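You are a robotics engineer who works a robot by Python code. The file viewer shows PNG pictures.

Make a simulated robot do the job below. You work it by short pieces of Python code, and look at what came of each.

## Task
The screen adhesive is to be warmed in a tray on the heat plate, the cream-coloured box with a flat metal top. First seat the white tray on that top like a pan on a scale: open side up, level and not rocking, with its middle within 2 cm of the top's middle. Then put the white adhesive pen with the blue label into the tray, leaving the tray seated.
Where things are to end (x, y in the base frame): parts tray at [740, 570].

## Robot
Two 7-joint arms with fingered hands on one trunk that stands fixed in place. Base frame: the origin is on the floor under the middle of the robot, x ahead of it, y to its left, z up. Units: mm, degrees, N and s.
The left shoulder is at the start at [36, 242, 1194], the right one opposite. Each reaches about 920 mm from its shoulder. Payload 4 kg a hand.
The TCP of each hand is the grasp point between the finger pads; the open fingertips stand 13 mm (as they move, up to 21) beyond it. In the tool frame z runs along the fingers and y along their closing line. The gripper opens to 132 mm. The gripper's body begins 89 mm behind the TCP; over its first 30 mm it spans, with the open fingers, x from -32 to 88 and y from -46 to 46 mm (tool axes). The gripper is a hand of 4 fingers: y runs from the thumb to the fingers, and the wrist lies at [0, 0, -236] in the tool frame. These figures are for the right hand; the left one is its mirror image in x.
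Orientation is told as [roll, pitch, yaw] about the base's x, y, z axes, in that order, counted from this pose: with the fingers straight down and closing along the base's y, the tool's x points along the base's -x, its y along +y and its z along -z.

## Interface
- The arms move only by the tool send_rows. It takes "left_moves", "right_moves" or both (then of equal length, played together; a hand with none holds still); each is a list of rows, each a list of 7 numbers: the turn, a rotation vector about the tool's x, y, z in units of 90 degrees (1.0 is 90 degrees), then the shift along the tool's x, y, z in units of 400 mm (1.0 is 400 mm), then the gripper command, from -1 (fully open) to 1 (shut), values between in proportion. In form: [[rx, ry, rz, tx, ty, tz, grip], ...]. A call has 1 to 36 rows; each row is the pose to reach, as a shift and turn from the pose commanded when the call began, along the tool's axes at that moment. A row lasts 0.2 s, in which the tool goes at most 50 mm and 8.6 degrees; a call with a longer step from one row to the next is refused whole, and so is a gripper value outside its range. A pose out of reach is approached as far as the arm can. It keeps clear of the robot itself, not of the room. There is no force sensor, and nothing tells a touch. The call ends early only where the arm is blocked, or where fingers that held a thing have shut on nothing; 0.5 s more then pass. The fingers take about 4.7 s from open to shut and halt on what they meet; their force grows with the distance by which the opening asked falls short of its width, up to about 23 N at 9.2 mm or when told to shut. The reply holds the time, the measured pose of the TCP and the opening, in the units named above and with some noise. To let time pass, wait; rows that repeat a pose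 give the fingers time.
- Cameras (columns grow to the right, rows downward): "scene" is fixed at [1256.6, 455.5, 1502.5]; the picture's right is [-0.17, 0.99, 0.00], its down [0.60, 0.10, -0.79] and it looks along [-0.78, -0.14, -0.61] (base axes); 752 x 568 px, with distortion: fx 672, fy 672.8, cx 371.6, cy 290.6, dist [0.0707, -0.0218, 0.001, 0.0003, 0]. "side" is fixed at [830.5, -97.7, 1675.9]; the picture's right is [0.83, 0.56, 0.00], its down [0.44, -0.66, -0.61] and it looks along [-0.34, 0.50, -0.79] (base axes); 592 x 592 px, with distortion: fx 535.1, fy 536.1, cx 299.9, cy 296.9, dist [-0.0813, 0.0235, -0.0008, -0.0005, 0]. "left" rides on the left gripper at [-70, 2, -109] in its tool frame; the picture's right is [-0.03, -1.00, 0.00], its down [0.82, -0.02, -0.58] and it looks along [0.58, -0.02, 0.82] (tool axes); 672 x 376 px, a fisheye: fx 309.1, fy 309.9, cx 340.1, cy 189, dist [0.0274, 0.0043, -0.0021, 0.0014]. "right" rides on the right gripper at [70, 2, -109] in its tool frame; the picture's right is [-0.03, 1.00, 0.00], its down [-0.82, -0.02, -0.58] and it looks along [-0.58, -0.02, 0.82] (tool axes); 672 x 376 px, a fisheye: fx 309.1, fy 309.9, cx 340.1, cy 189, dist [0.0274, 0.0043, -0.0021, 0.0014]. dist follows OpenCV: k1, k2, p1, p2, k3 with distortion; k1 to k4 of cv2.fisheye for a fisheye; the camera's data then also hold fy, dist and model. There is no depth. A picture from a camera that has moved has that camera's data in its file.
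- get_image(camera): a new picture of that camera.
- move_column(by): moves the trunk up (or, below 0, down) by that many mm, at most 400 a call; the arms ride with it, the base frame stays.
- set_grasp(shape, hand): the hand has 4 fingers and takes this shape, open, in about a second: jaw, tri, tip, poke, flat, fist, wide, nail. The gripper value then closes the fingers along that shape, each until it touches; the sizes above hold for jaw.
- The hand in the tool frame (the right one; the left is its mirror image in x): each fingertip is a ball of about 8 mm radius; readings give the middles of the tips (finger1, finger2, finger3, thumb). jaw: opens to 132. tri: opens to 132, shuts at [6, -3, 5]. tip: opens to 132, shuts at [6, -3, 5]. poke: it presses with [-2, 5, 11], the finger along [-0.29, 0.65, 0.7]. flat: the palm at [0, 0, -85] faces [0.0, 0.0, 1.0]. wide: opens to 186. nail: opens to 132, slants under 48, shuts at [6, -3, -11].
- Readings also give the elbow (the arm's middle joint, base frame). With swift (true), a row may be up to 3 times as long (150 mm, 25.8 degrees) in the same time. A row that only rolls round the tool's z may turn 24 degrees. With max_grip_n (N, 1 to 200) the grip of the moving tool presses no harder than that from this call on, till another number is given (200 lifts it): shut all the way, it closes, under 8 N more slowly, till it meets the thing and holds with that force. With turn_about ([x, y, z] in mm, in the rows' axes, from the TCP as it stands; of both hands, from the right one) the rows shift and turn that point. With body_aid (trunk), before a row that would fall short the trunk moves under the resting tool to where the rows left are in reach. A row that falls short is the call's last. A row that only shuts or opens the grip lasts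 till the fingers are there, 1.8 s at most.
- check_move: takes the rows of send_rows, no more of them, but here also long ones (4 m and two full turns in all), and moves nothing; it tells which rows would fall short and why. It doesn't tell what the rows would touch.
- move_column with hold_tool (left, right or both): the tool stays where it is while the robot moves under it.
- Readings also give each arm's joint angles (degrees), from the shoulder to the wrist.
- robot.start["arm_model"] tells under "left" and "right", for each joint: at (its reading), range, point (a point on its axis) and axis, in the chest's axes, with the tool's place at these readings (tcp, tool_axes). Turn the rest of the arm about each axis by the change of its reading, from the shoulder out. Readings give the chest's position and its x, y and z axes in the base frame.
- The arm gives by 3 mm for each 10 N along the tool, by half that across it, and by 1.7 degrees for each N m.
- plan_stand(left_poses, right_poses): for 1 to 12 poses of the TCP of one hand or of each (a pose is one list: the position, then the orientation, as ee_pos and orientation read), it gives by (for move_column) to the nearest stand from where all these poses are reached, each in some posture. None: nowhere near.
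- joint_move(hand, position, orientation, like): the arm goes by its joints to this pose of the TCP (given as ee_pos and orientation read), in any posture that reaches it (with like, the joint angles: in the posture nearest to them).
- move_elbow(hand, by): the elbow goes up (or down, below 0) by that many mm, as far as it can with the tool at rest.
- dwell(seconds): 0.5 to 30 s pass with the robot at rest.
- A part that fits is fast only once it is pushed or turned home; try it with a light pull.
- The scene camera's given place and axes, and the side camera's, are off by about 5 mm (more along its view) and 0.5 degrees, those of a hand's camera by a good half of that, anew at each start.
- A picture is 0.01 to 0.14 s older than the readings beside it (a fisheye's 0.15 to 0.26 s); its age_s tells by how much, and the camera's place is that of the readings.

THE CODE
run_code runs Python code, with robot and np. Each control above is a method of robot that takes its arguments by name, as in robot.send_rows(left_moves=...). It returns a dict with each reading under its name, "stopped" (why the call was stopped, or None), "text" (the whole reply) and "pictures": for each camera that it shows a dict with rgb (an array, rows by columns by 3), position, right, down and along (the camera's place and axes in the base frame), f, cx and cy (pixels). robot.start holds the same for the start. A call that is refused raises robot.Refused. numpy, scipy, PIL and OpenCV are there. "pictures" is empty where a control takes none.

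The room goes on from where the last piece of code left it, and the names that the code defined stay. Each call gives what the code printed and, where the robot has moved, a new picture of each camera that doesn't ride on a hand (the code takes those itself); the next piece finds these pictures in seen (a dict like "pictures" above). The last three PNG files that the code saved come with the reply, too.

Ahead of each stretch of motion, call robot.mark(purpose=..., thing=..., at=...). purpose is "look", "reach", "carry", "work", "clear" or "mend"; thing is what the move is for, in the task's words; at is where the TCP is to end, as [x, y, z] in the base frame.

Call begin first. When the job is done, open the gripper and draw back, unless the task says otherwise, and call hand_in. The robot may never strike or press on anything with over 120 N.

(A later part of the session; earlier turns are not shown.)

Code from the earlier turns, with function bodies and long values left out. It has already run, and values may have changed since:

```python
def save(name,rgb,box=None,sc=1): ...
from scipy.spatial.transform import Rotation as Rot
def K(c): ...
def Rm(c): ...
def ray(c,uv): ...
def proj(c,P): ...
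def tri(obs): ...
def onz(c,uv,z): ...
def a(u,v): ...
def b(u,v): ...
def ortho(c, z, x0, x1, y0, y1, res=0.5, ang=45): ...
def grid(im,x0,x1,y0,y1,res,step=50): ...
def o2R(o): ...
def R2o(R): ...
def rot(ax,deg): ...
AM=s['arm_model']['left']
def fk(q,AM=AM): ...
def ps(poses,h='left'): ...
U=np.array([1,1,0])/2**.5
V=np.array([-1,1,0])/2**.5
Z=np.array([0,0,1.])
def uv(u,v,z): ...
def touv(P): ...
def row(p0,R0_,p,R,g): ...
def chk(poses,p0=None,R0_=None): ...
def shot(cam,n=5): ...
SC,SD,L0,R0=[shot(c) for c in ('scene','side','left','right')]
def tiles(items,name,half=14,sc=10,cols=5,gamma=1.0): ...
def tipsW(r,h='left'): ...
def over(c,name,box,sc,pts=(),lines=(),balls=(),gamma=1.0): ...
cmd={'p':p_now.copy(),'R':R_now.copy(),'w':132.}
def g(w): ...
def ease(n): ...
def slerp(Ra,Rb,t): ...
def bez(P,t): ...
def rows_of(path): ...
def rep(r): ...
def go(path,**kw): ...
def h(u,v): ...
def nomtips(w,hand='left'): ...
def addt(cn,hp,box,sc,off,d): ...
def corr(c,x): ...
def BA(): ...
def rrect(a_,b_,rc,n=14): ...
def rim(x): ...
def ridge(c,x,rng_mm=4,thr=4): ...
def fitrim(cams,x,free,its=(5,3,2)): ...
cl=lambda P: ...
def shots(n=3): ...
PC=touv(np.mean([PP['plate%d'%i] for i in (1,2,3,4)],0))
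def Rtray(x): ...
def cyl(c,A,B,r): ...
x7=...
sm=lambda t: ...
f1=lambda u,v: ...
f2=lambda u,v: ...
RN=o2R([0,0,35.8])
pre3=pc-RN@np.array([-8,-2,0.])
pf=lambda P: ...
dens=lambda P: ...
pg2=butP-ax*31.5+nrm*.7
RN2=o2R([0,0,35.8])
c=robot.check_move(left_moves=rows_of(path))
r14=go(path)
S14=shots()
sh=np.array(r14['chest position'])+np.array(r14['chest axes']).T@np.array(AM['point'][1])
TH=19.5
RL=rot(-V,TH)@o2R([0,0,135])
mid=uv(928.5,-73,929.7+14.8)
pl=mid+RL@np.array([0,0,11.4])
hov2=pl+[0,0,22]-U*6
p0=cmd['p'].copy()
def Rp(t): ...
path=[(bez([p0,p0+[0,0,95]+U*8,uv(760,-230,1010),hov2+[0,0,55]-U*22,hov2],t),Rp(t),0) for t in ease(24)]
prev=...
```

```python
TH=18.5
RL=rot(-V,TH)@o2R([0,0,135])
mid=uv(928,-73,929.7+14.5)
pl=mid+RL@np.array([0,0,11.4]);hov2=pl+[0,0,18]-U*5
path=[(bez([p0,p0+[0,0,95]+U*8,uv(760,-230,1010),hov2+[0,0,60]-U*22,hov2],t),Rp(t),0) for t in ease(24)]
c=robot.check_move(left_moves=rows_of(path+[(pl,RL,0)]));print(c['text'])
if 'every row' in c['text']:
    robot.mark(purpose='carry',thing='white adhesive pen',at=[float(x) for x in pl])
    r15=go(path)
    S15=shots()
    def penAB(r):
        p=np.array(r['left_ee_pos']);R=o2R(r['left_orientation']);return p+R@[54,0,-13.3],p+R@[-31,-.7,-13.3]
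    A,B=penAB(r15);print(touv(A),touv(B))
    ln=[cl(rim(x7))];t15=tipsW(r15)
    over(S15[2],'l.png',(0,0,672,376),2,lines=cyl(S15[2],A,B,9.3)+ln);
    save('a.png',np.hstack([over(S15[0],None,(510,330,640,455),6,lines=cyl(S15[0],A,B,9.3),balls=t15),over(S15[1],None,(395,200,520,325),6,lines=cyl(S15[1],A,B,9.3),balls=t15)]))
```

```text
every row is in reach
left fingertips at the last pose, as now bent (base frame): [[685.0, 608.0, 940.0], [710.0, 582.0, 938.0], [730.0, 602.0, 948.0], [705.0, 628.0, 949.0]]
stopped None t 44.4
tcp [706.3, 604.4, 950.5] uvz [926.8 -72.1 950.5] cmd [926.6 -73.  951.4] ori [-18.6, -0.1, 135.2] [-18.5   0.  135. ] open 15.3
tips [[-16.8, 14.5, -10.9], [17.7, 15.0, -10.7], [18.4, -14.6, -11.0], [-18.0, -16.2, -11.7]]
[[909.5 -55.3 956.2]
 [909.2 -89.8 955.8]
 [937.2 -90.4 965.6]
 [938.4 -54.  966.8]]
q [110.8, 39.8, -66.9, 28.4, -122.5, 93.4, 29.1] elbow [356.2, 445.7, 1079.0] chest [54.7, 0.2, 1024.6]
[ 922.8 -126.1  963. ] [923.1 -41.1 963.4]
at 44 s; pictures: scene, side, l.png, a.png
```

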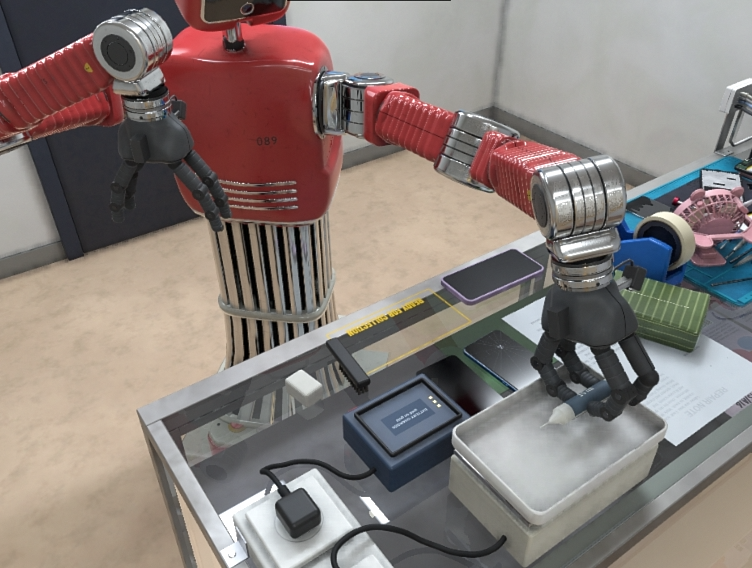

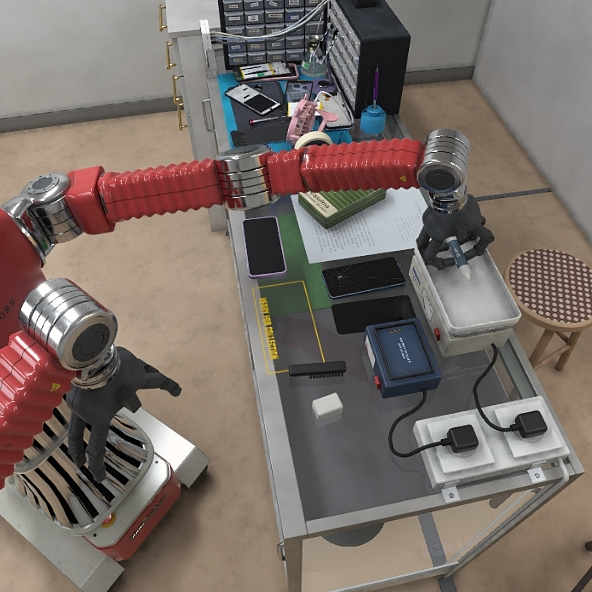

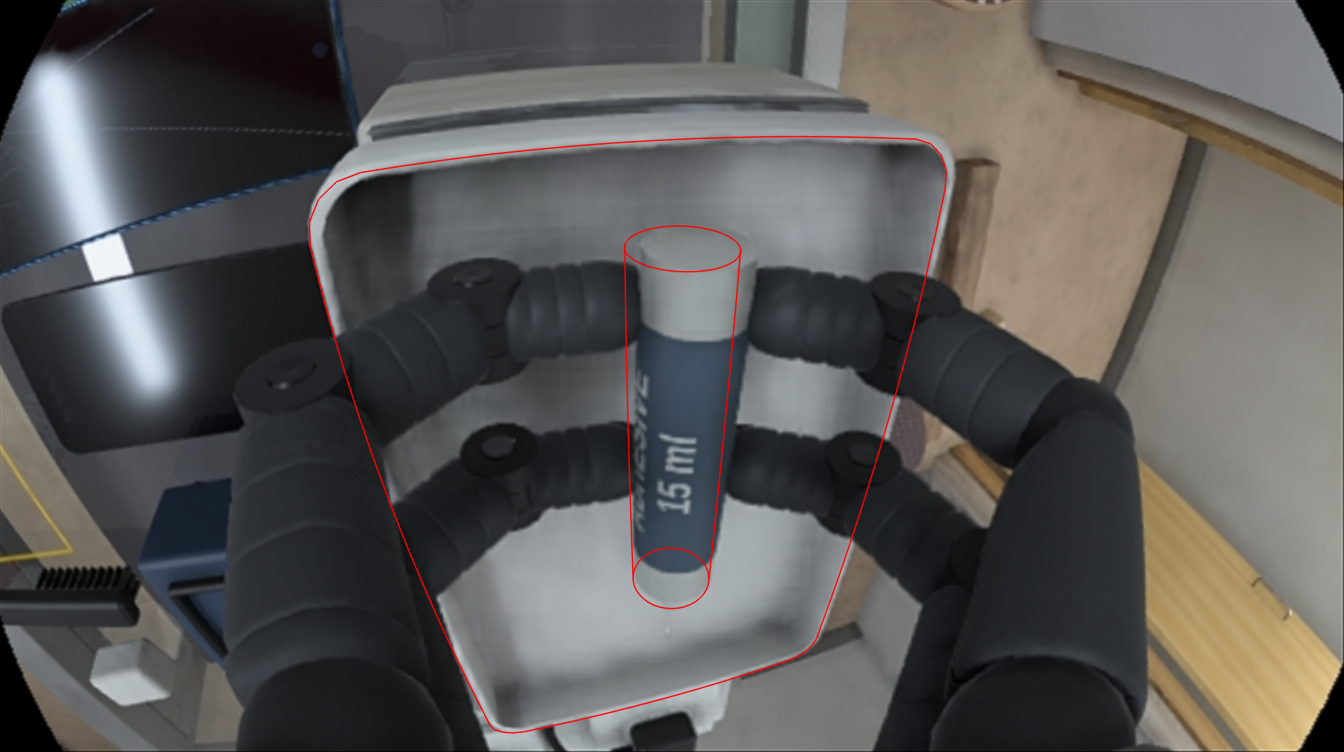

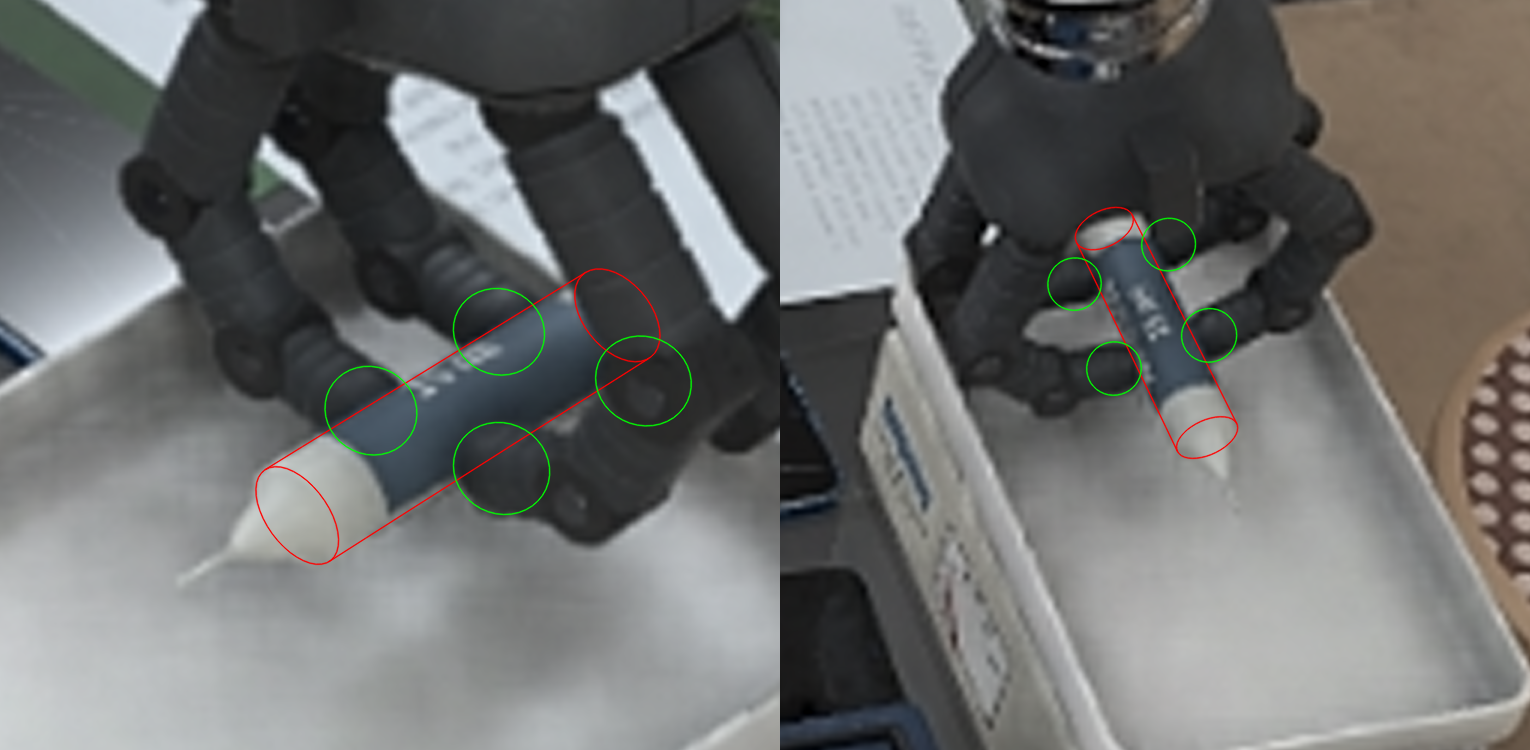

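```python
p0=cmd['p'].copy()
pl=p0+[0,0,-17]+U*4.6-V*1.5
path=[(bez([p0,pl+[0,0,9],pl],t),RL,0) for t in ease(6)]
op=pl+[0,0,1.2]+U*.8
c=robot.check_move(left_moves=rows_of(path+[(op,RL,24)]));print(c['text'])
if 'every row' in c['text']:
    robot.mark(purpose='carry',thing='white adhesive pen',at=[float(x) for x in pl])
    r16=go(path)
    S16=shots()
    x16=fitrim(S16[:2],x7,[0,1,2,3,4,5],its=(4,3,2))
    over(S16[2],'l.png',(0,0,672,376),2,lines=[cl(rim(x7))]);
    save('a.png',np.hstack([over(S16[0],None,(510,340,640,465),6),over(S16[1],None,(395,200,520,325),6)]))
```

```text
every row is in reach
left fingertips at the last pose, as now bent (base frame): [[687.0, 607.0, 941.0], [711.0, 581.0, 941.0], [731.0, 601.0, 950.0], [706.0, 627.0, 951.0]]
stopped None t 45.9
tcp [711.1, 604.4, 935.5] uvz [930.2 -75.4 935.5] cmd [931.2 -74.5 934.4] ori [-18.5, -0.1, 135.1] [-18.5   0.  135. ] open 15.3
tips [[-16.8, 14.5, -10.9], [17.9, 14.3, -11.2], [18.4, -14.6, -11.0], [-18.0, -16.2, -11.7]]
[[913.  -58.7 941.3]
 [913.1 -93.4 941.6]
 [940.6 -93.9 950.5]
 [941.8 -57.5 951.8]]
q [109.6, 39.2, -66.9, 26.6, -122.2, 91.5, 28.6] elbow [360.1, 443.1, 1072.4] chest [54.3, 0.1, 1024.7]
[53, 48] med 0.19784295102170332 [925.65, -125.85, 948.63, 0.1, 0.19, -0.32, 63.67, 98.91, 10.99]
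at 46 s; pictures: scene, side, l.png, a.png
```

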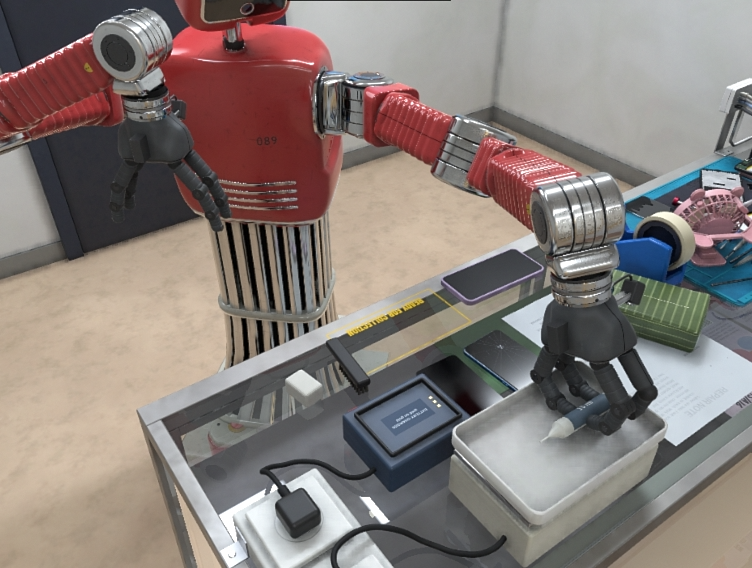

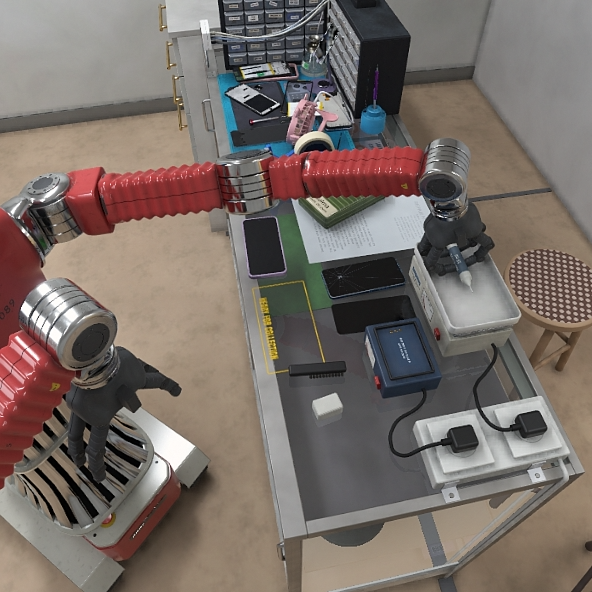

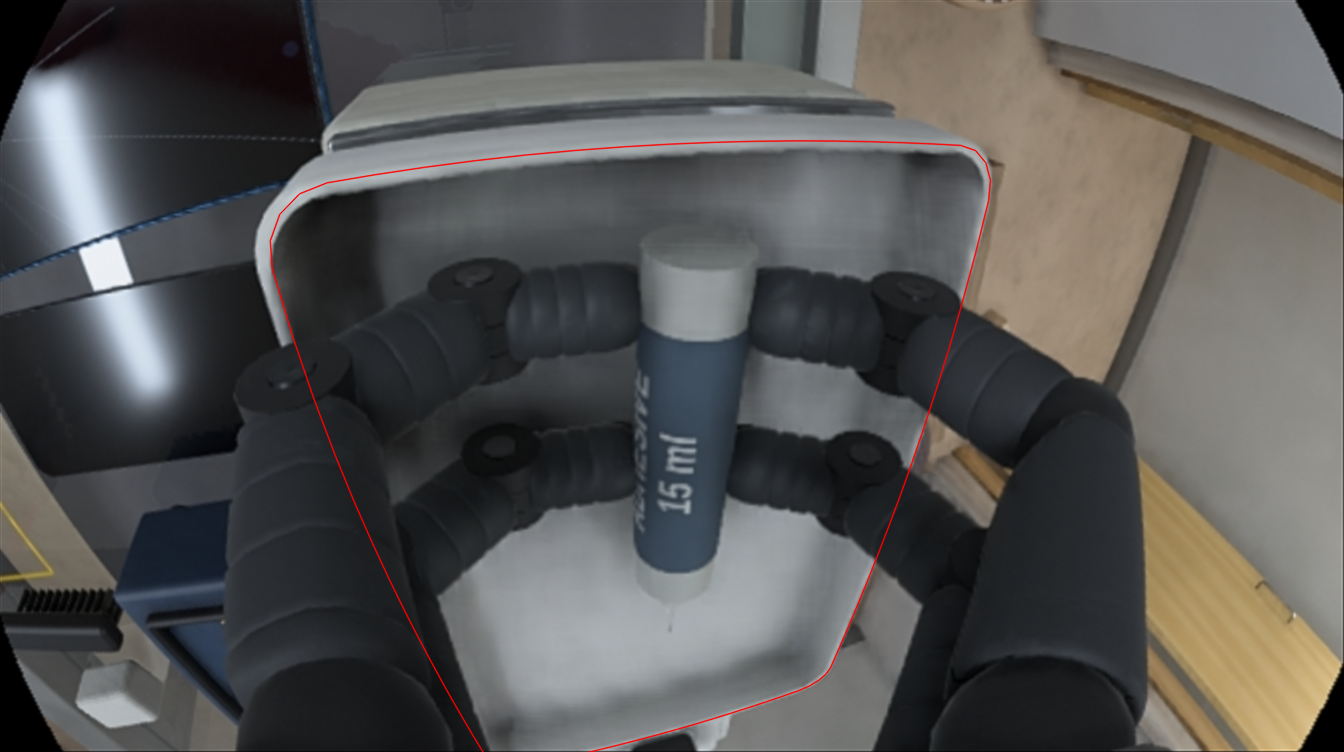

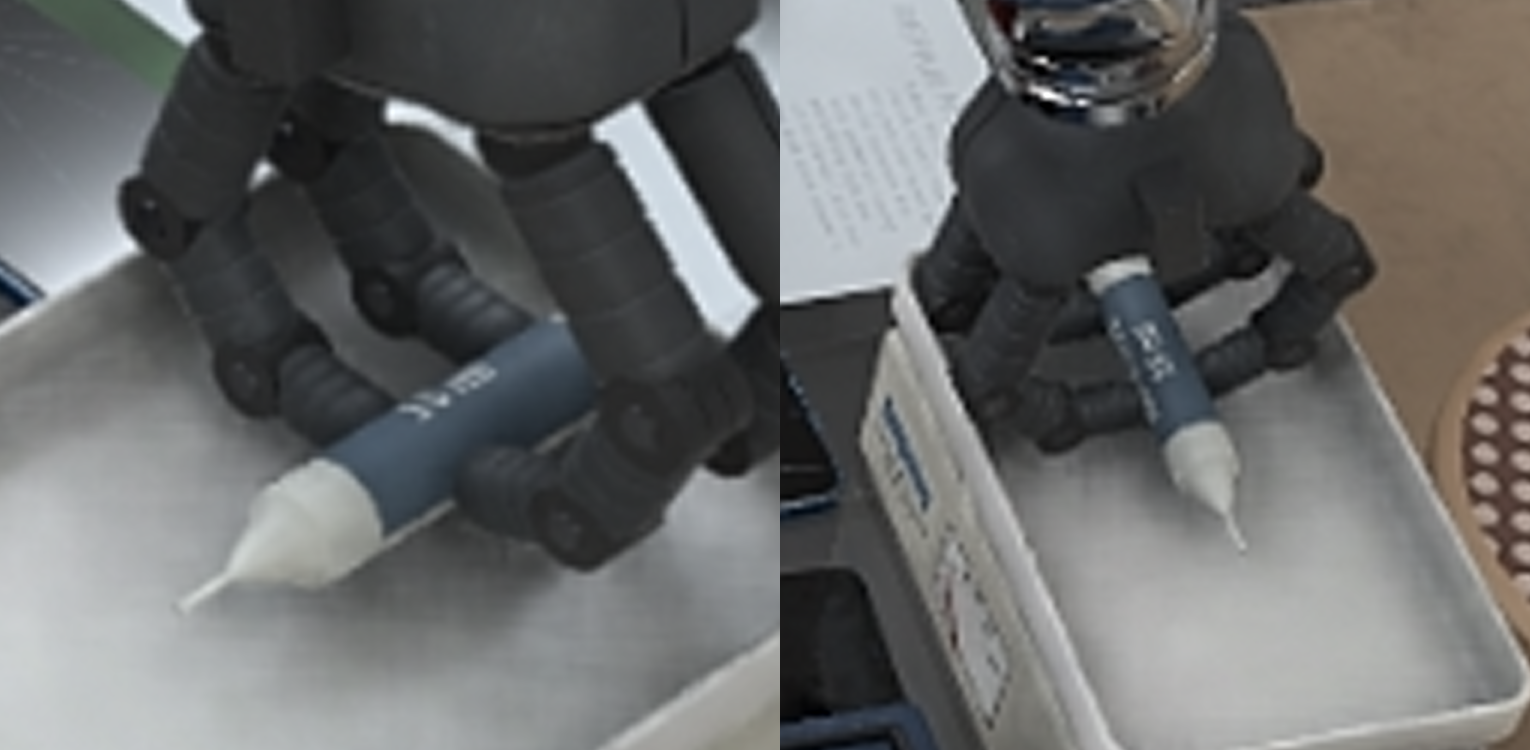

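```python
op=cmd['p']+[0,0,-1.2]+U*1.5
robot.mark(purpose='clear',thing='white adhesive pen',at=[float(x) for x in op])
r17=go([(op,RL,14),(op,RL,17.5),(op,RL,21),(op,RL,24.5)])
S17=shots()
x17=fitrim(S17[:2],x7,[0,1,2,3,4,5],its=(4,3,2))
over(S17[2],'l.png',(0,0,672,376),2,lines=[cl(rim(x7))]);
save('a.png',np.hstack([over(S17[0],None,(510,340,640,465),6),over(S17[1],None,(395,200,520,325),6)]))
```

```text
stopped None t 47.5
tcp [712.1, 606.6, 935.6] uvz [932.5 -74.6 935.6] cmd [932.7 -74.5 933.2] ori [-18.3, -0.1, 135.1] [-18.5   0.  135. ] open 24.4
tips [[-17.7, 19.0, -12.4], [18.3, 20.3, -12.1], [18.5, -20.3, -11.0], [-18.8, -19.9, -11.9]]
[[910.5 -56.9 941.4]
 [909.4 -92.9 940.7]
 [948.3 -93.1 952.4]
 [947.6 -55.8 953.2]]
q [109.9, 38.6, -66.9, 25.1, -122.3, 91.3, 27.8] elbow [364.2, 441.9, 1072.2] chest [54.3, -0.0, 1024.7]
[55, 42] med 0.1772434478192855 [925.68, -125.88, 948.98, 0.33, 0.13, -0.46, 63.67, 98.91, 10.99]
at 48 s; pictures: scene, side, l.png, a.png
```

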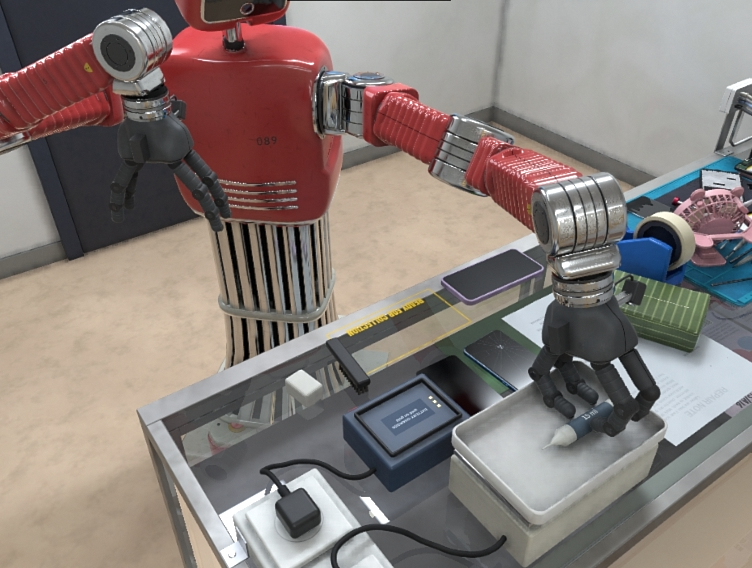

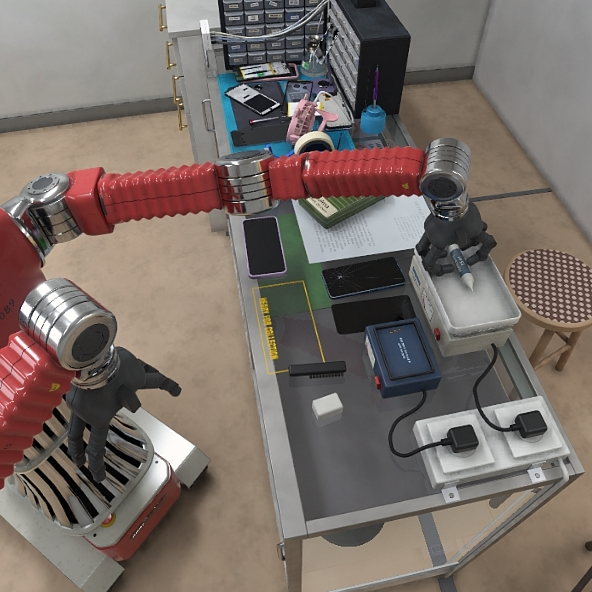

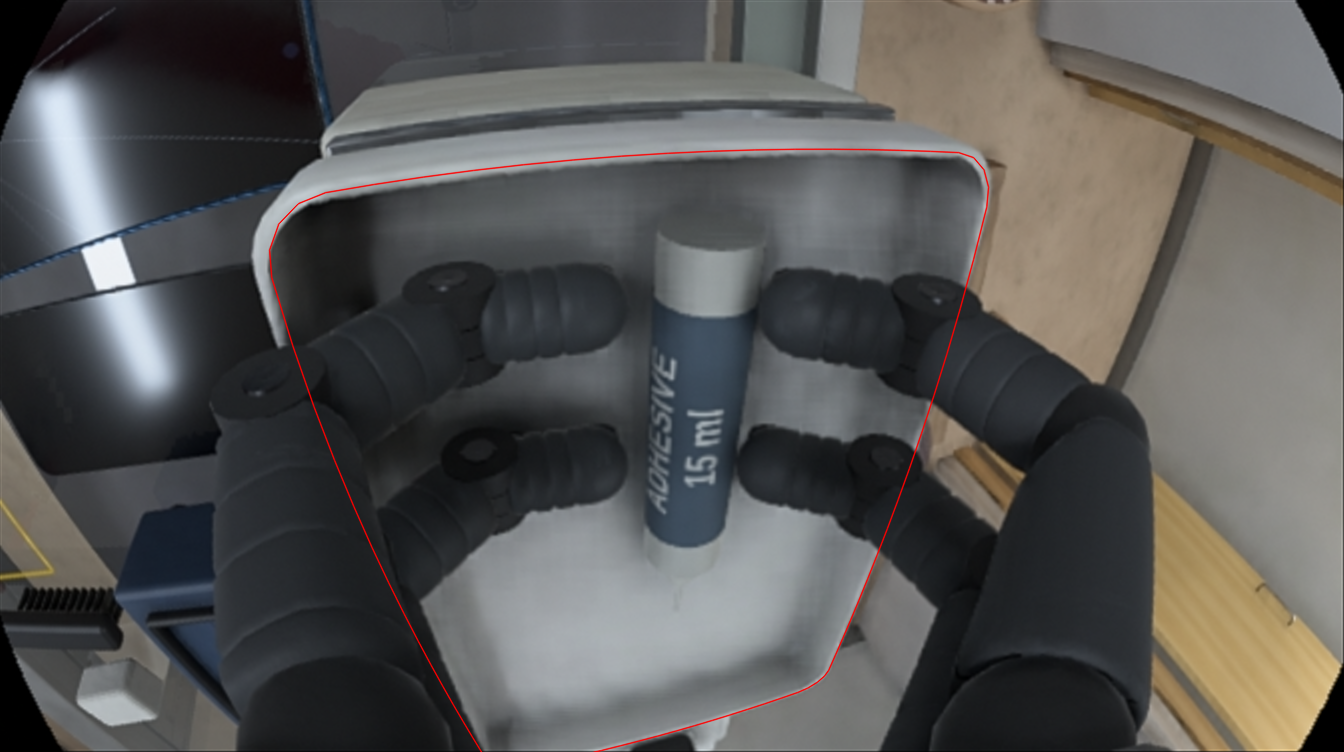

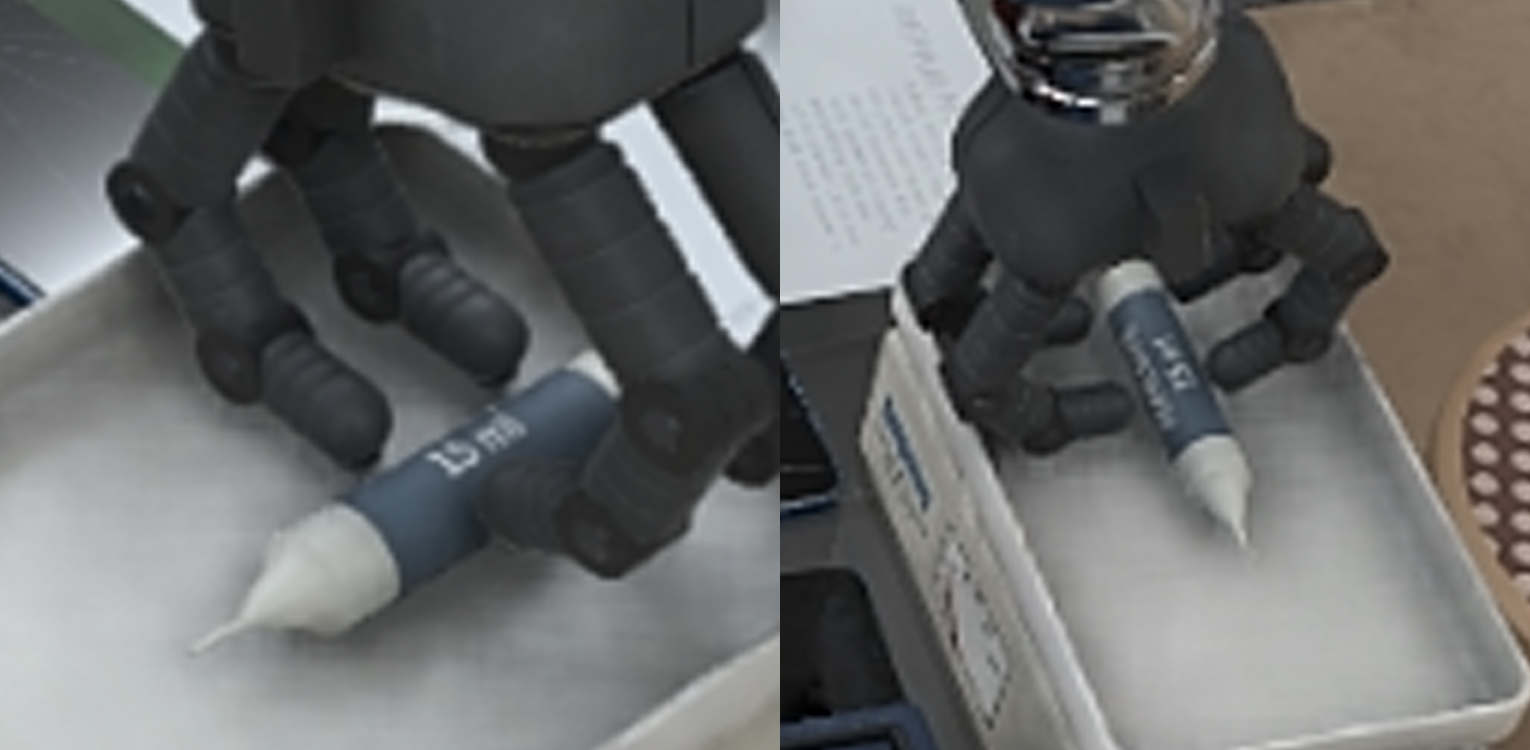

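```python
p0=cmd['p'].copy();end=uv(760,-60,1040)
RE=rot(-V,30)@o2R([0,0,135])
n=20
path=[(bez([p0,p0+[0,0,85]+U*4,p0+[0,0,115]-U*40,end],t),slerp(RL,RE,min(1,t*2.0)),24.5+(132-24.5)*np.clip((i-4)/15,0,1)) for i,t in enumerate(ease(n))]
for p,R,w in path: print(touv(p),'wd %.0f'%np.linalg.norm(p-236*R[:,2]-sh),'w %.0f'%w,touv(p+R@[0,w/2+8,5 if w>48 else -11]))
c=robot.check_move(left_moves=rows_of(path));print(c['text'])
if 'every row' in c['text']:
    robot.mark(purpose='clear',thing='white adhesive pen',at=[float(x) for x in end])
    r18=go(path,max_grip_n=200)
    S18=shots()
    x18=fitrim(S18[:2],x7,[0,1,2,3,4,5],its=(4,3,2))
    print('tray',uv(*x18[:3]),'plate',uv(*PC))
    S19=shots();print([np.abs(S19[i]['rgb']-S18[i]['rgb']).max() for i in range(2)])
    save('a.png',np.hstack([over(S18[0],None,(430,330,700,560),3.5),over(S18[1],None,(395,190,545,391.25),4)]))
    d1=np.clip(np.abs(S18[0]['rgb']-SC['rgb'])*3,0,255);d2=np.clip(np.abs(S18[1]['rgb']-SD['rgb'])*3,0,255)
    save('d.png',np.hstack([d1,d2[:568]]))
```

```text
[932.8 -74.5 934.8] wd 677 w 24 [910.1 -74.5 938.7]
[932.9 -74.5 939.3] wd 676 w 24 [910.2 -74.5 943.1]
[932.9 -74.5 946.6] wd 675 w 24 [910.2 -74.5 950.1]
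[932.5 -74.5 956. ] wd 673 w 24 [909.7 -74.5 959.2]
[931.3 -74.5 967. ] wd 670 w 24 [908.4 -74.5 969.7]
[928.7 -74.4 978.9] wd 665 w 32 [902.5 -74.4 979.6]
[924.4 -74.2 990.8] wd 658 w 39 [894.9 -74.2 989.3]
[ 918.   -73.9 1002.3] wd 649 w 46 [885.3 -73.9 998.3]
[ 909.1  -73.4 1012.7] wd 637 w 53 [881.  -73.4 991.9]
[ 897.6  -72.7 1021.5] wd 623 w 60 [867.1 -72.7 998.1]
[ 883.6  -71.7 1028.7] wd 612 w 68 [ 850.   -71.7 1003.5]
[ 867.5  -70.4 1034.1] wd 600 w 75 [ 830.7  -70.4 1007.1]
[ 849.7  -68.9 1037.8] wd 585 w 82 [ 809.8  -68.9 1009. ]
[ 831.1  -67.2 1040. ] wd 569 w 89 [ 788.1  -67.2 1009.5]
[ 812.7  -65.5 1041.1] wd 553 w 96 [ 766.7  -65.5 1008.7]
[ 795.6  -63.8 1041.3] wd 538 w 103 [ 746.5  -63.8 1007.1]
[ 780.9  -62.2 1041. ] wd 525 w 110 [ 728.6  -62.2 1005. ]
[ 769.6  -61.  1040.5] wd 515 w 118 [ 714.2  -61.  1002.8]
[ 762.4  -60.3 1040.1] wd 509 w 125 [ 704.   -60.3 1000.6]
[ 760.  -60. 1040.] wd 507 w 132 [698.4 -60.  998.7]
every row is in reach
left fingertips at the last pose, as now bent (base frame): [[551.0, 492.0, 1040.0], [575.0, 466.0, 1040.0], [600.0, 491.0, 1059.0], [575.0, 516.0, 1060.0]]
stopped None t 52.0
tcp [578.8, 494.9, 1039.3] uvz [ 759.2  -59.3 1039.3] cmd [ 760.  -60. 1040.] ori [-30.2, -0.1, 135.1] [-30.   0. 135.] open 86.5
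tips [[-17.5, 53.9, 5.4], [17.7, 54.0, 4.8], [17.7, -54.2, 5.1], [-18.3, -53.4, 5.1]]
[[ 715.3  -41.8 1007.6]
 [ 715.   -77.  1008. ]
 [ 808.7  -77.  1062.1]
 [ 807.9  -41.  1061.8]]
q [115.2, 63.4, -70.4, 94.8, -112.5, 111.7, 65.7] elbow [249.2, 545.9, 1076.0] chest [54.2, 0.2, 1024.6]
[66, 72] med 0.14417247028097552 [925.48, -125.94, 948.65, -0.02, 0.04, -0.3, 63.67, 98.91, 10.99]
tray [743.5 565.4 948.6] plate [743.  566.  926.5]
[np.float64(79.00000000000001), np.float64(3.0)]
at 53 s; pictures: scene, side, a.png, d.png
```

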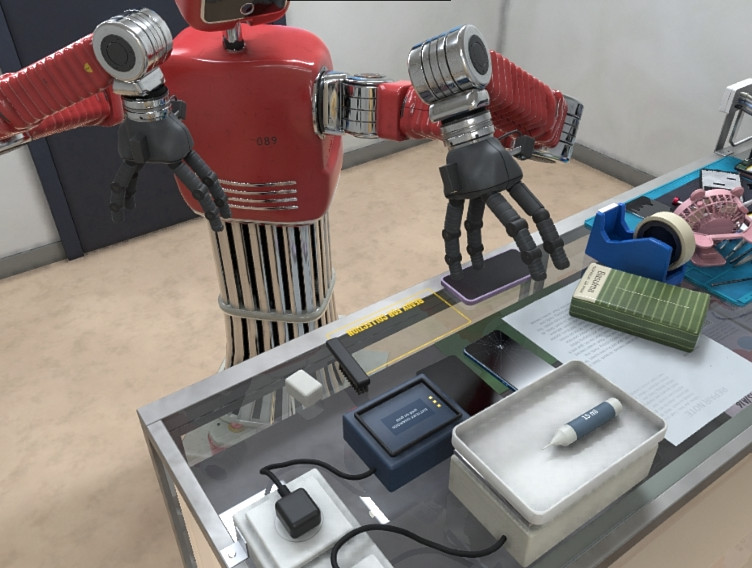

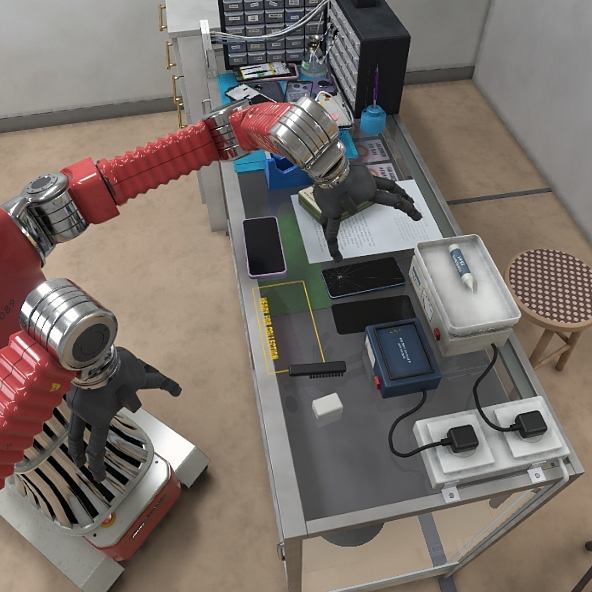

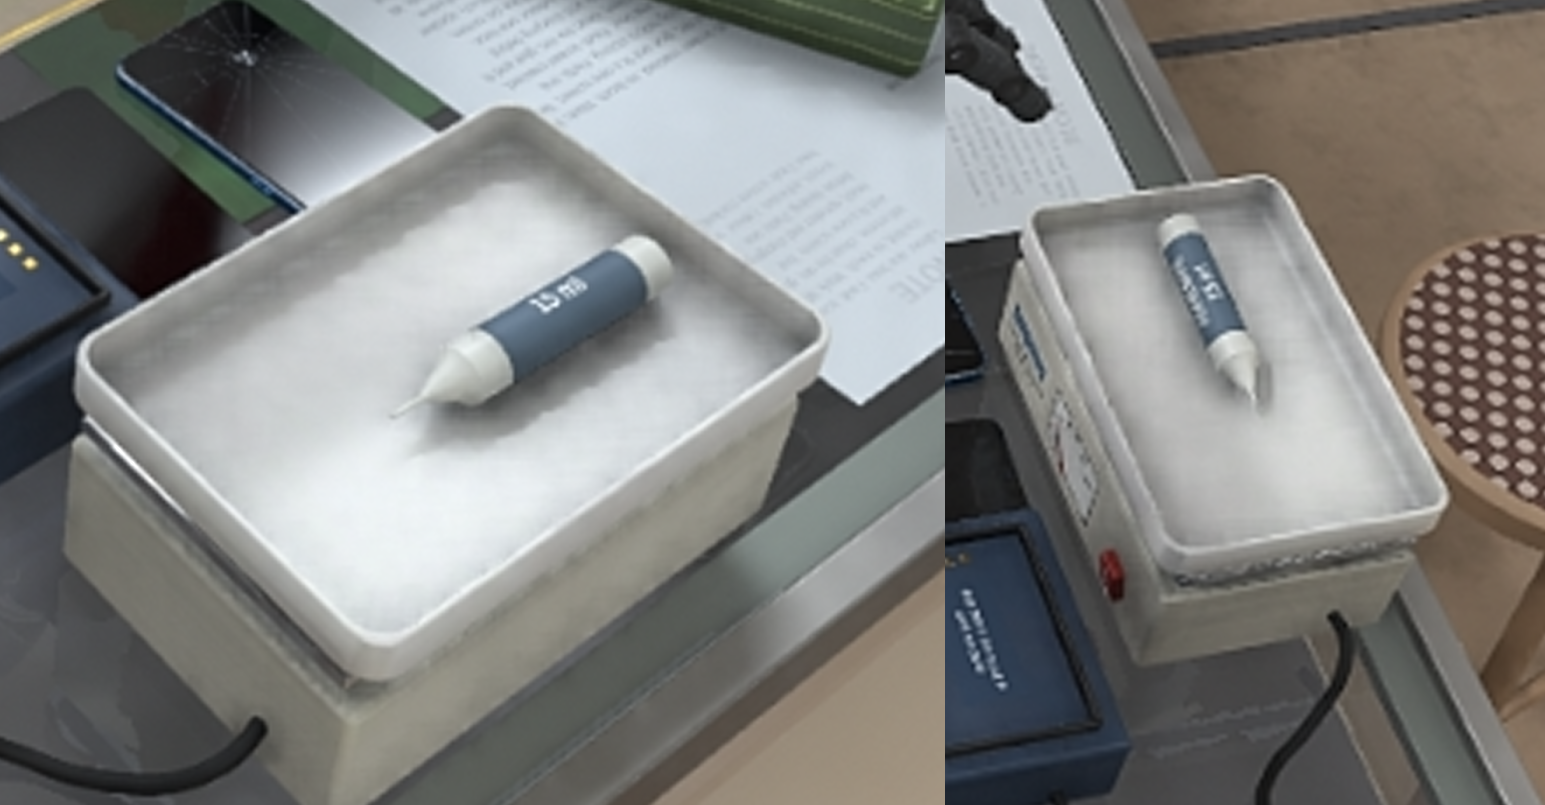

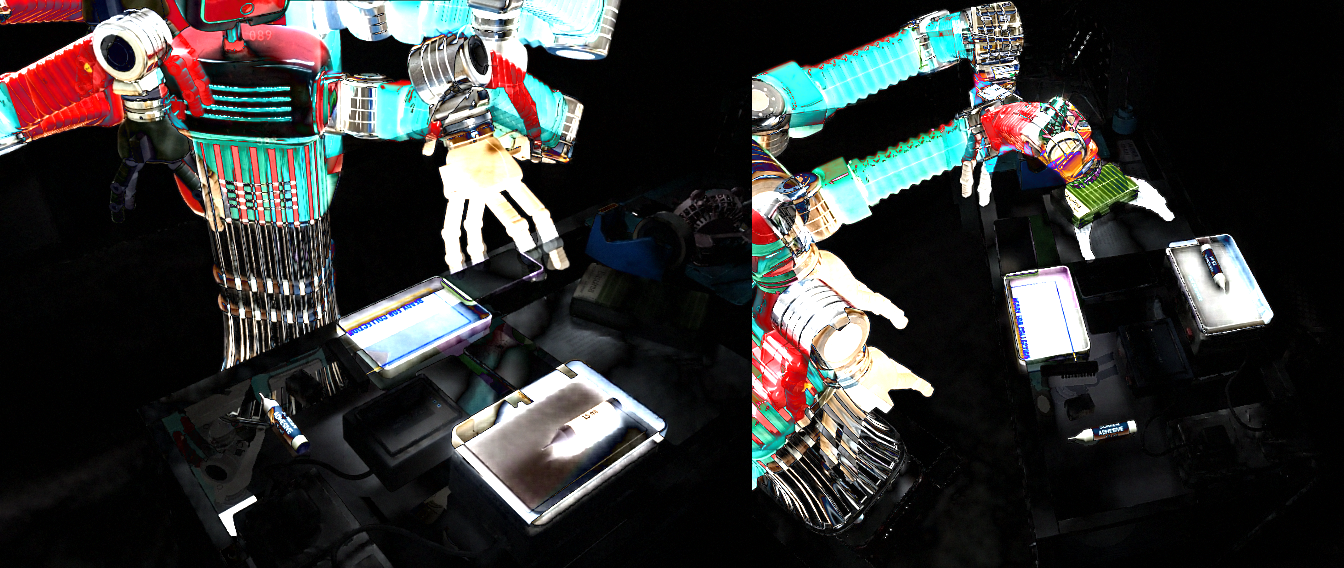

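Request:
hand_in()

```text
Handed in.
```

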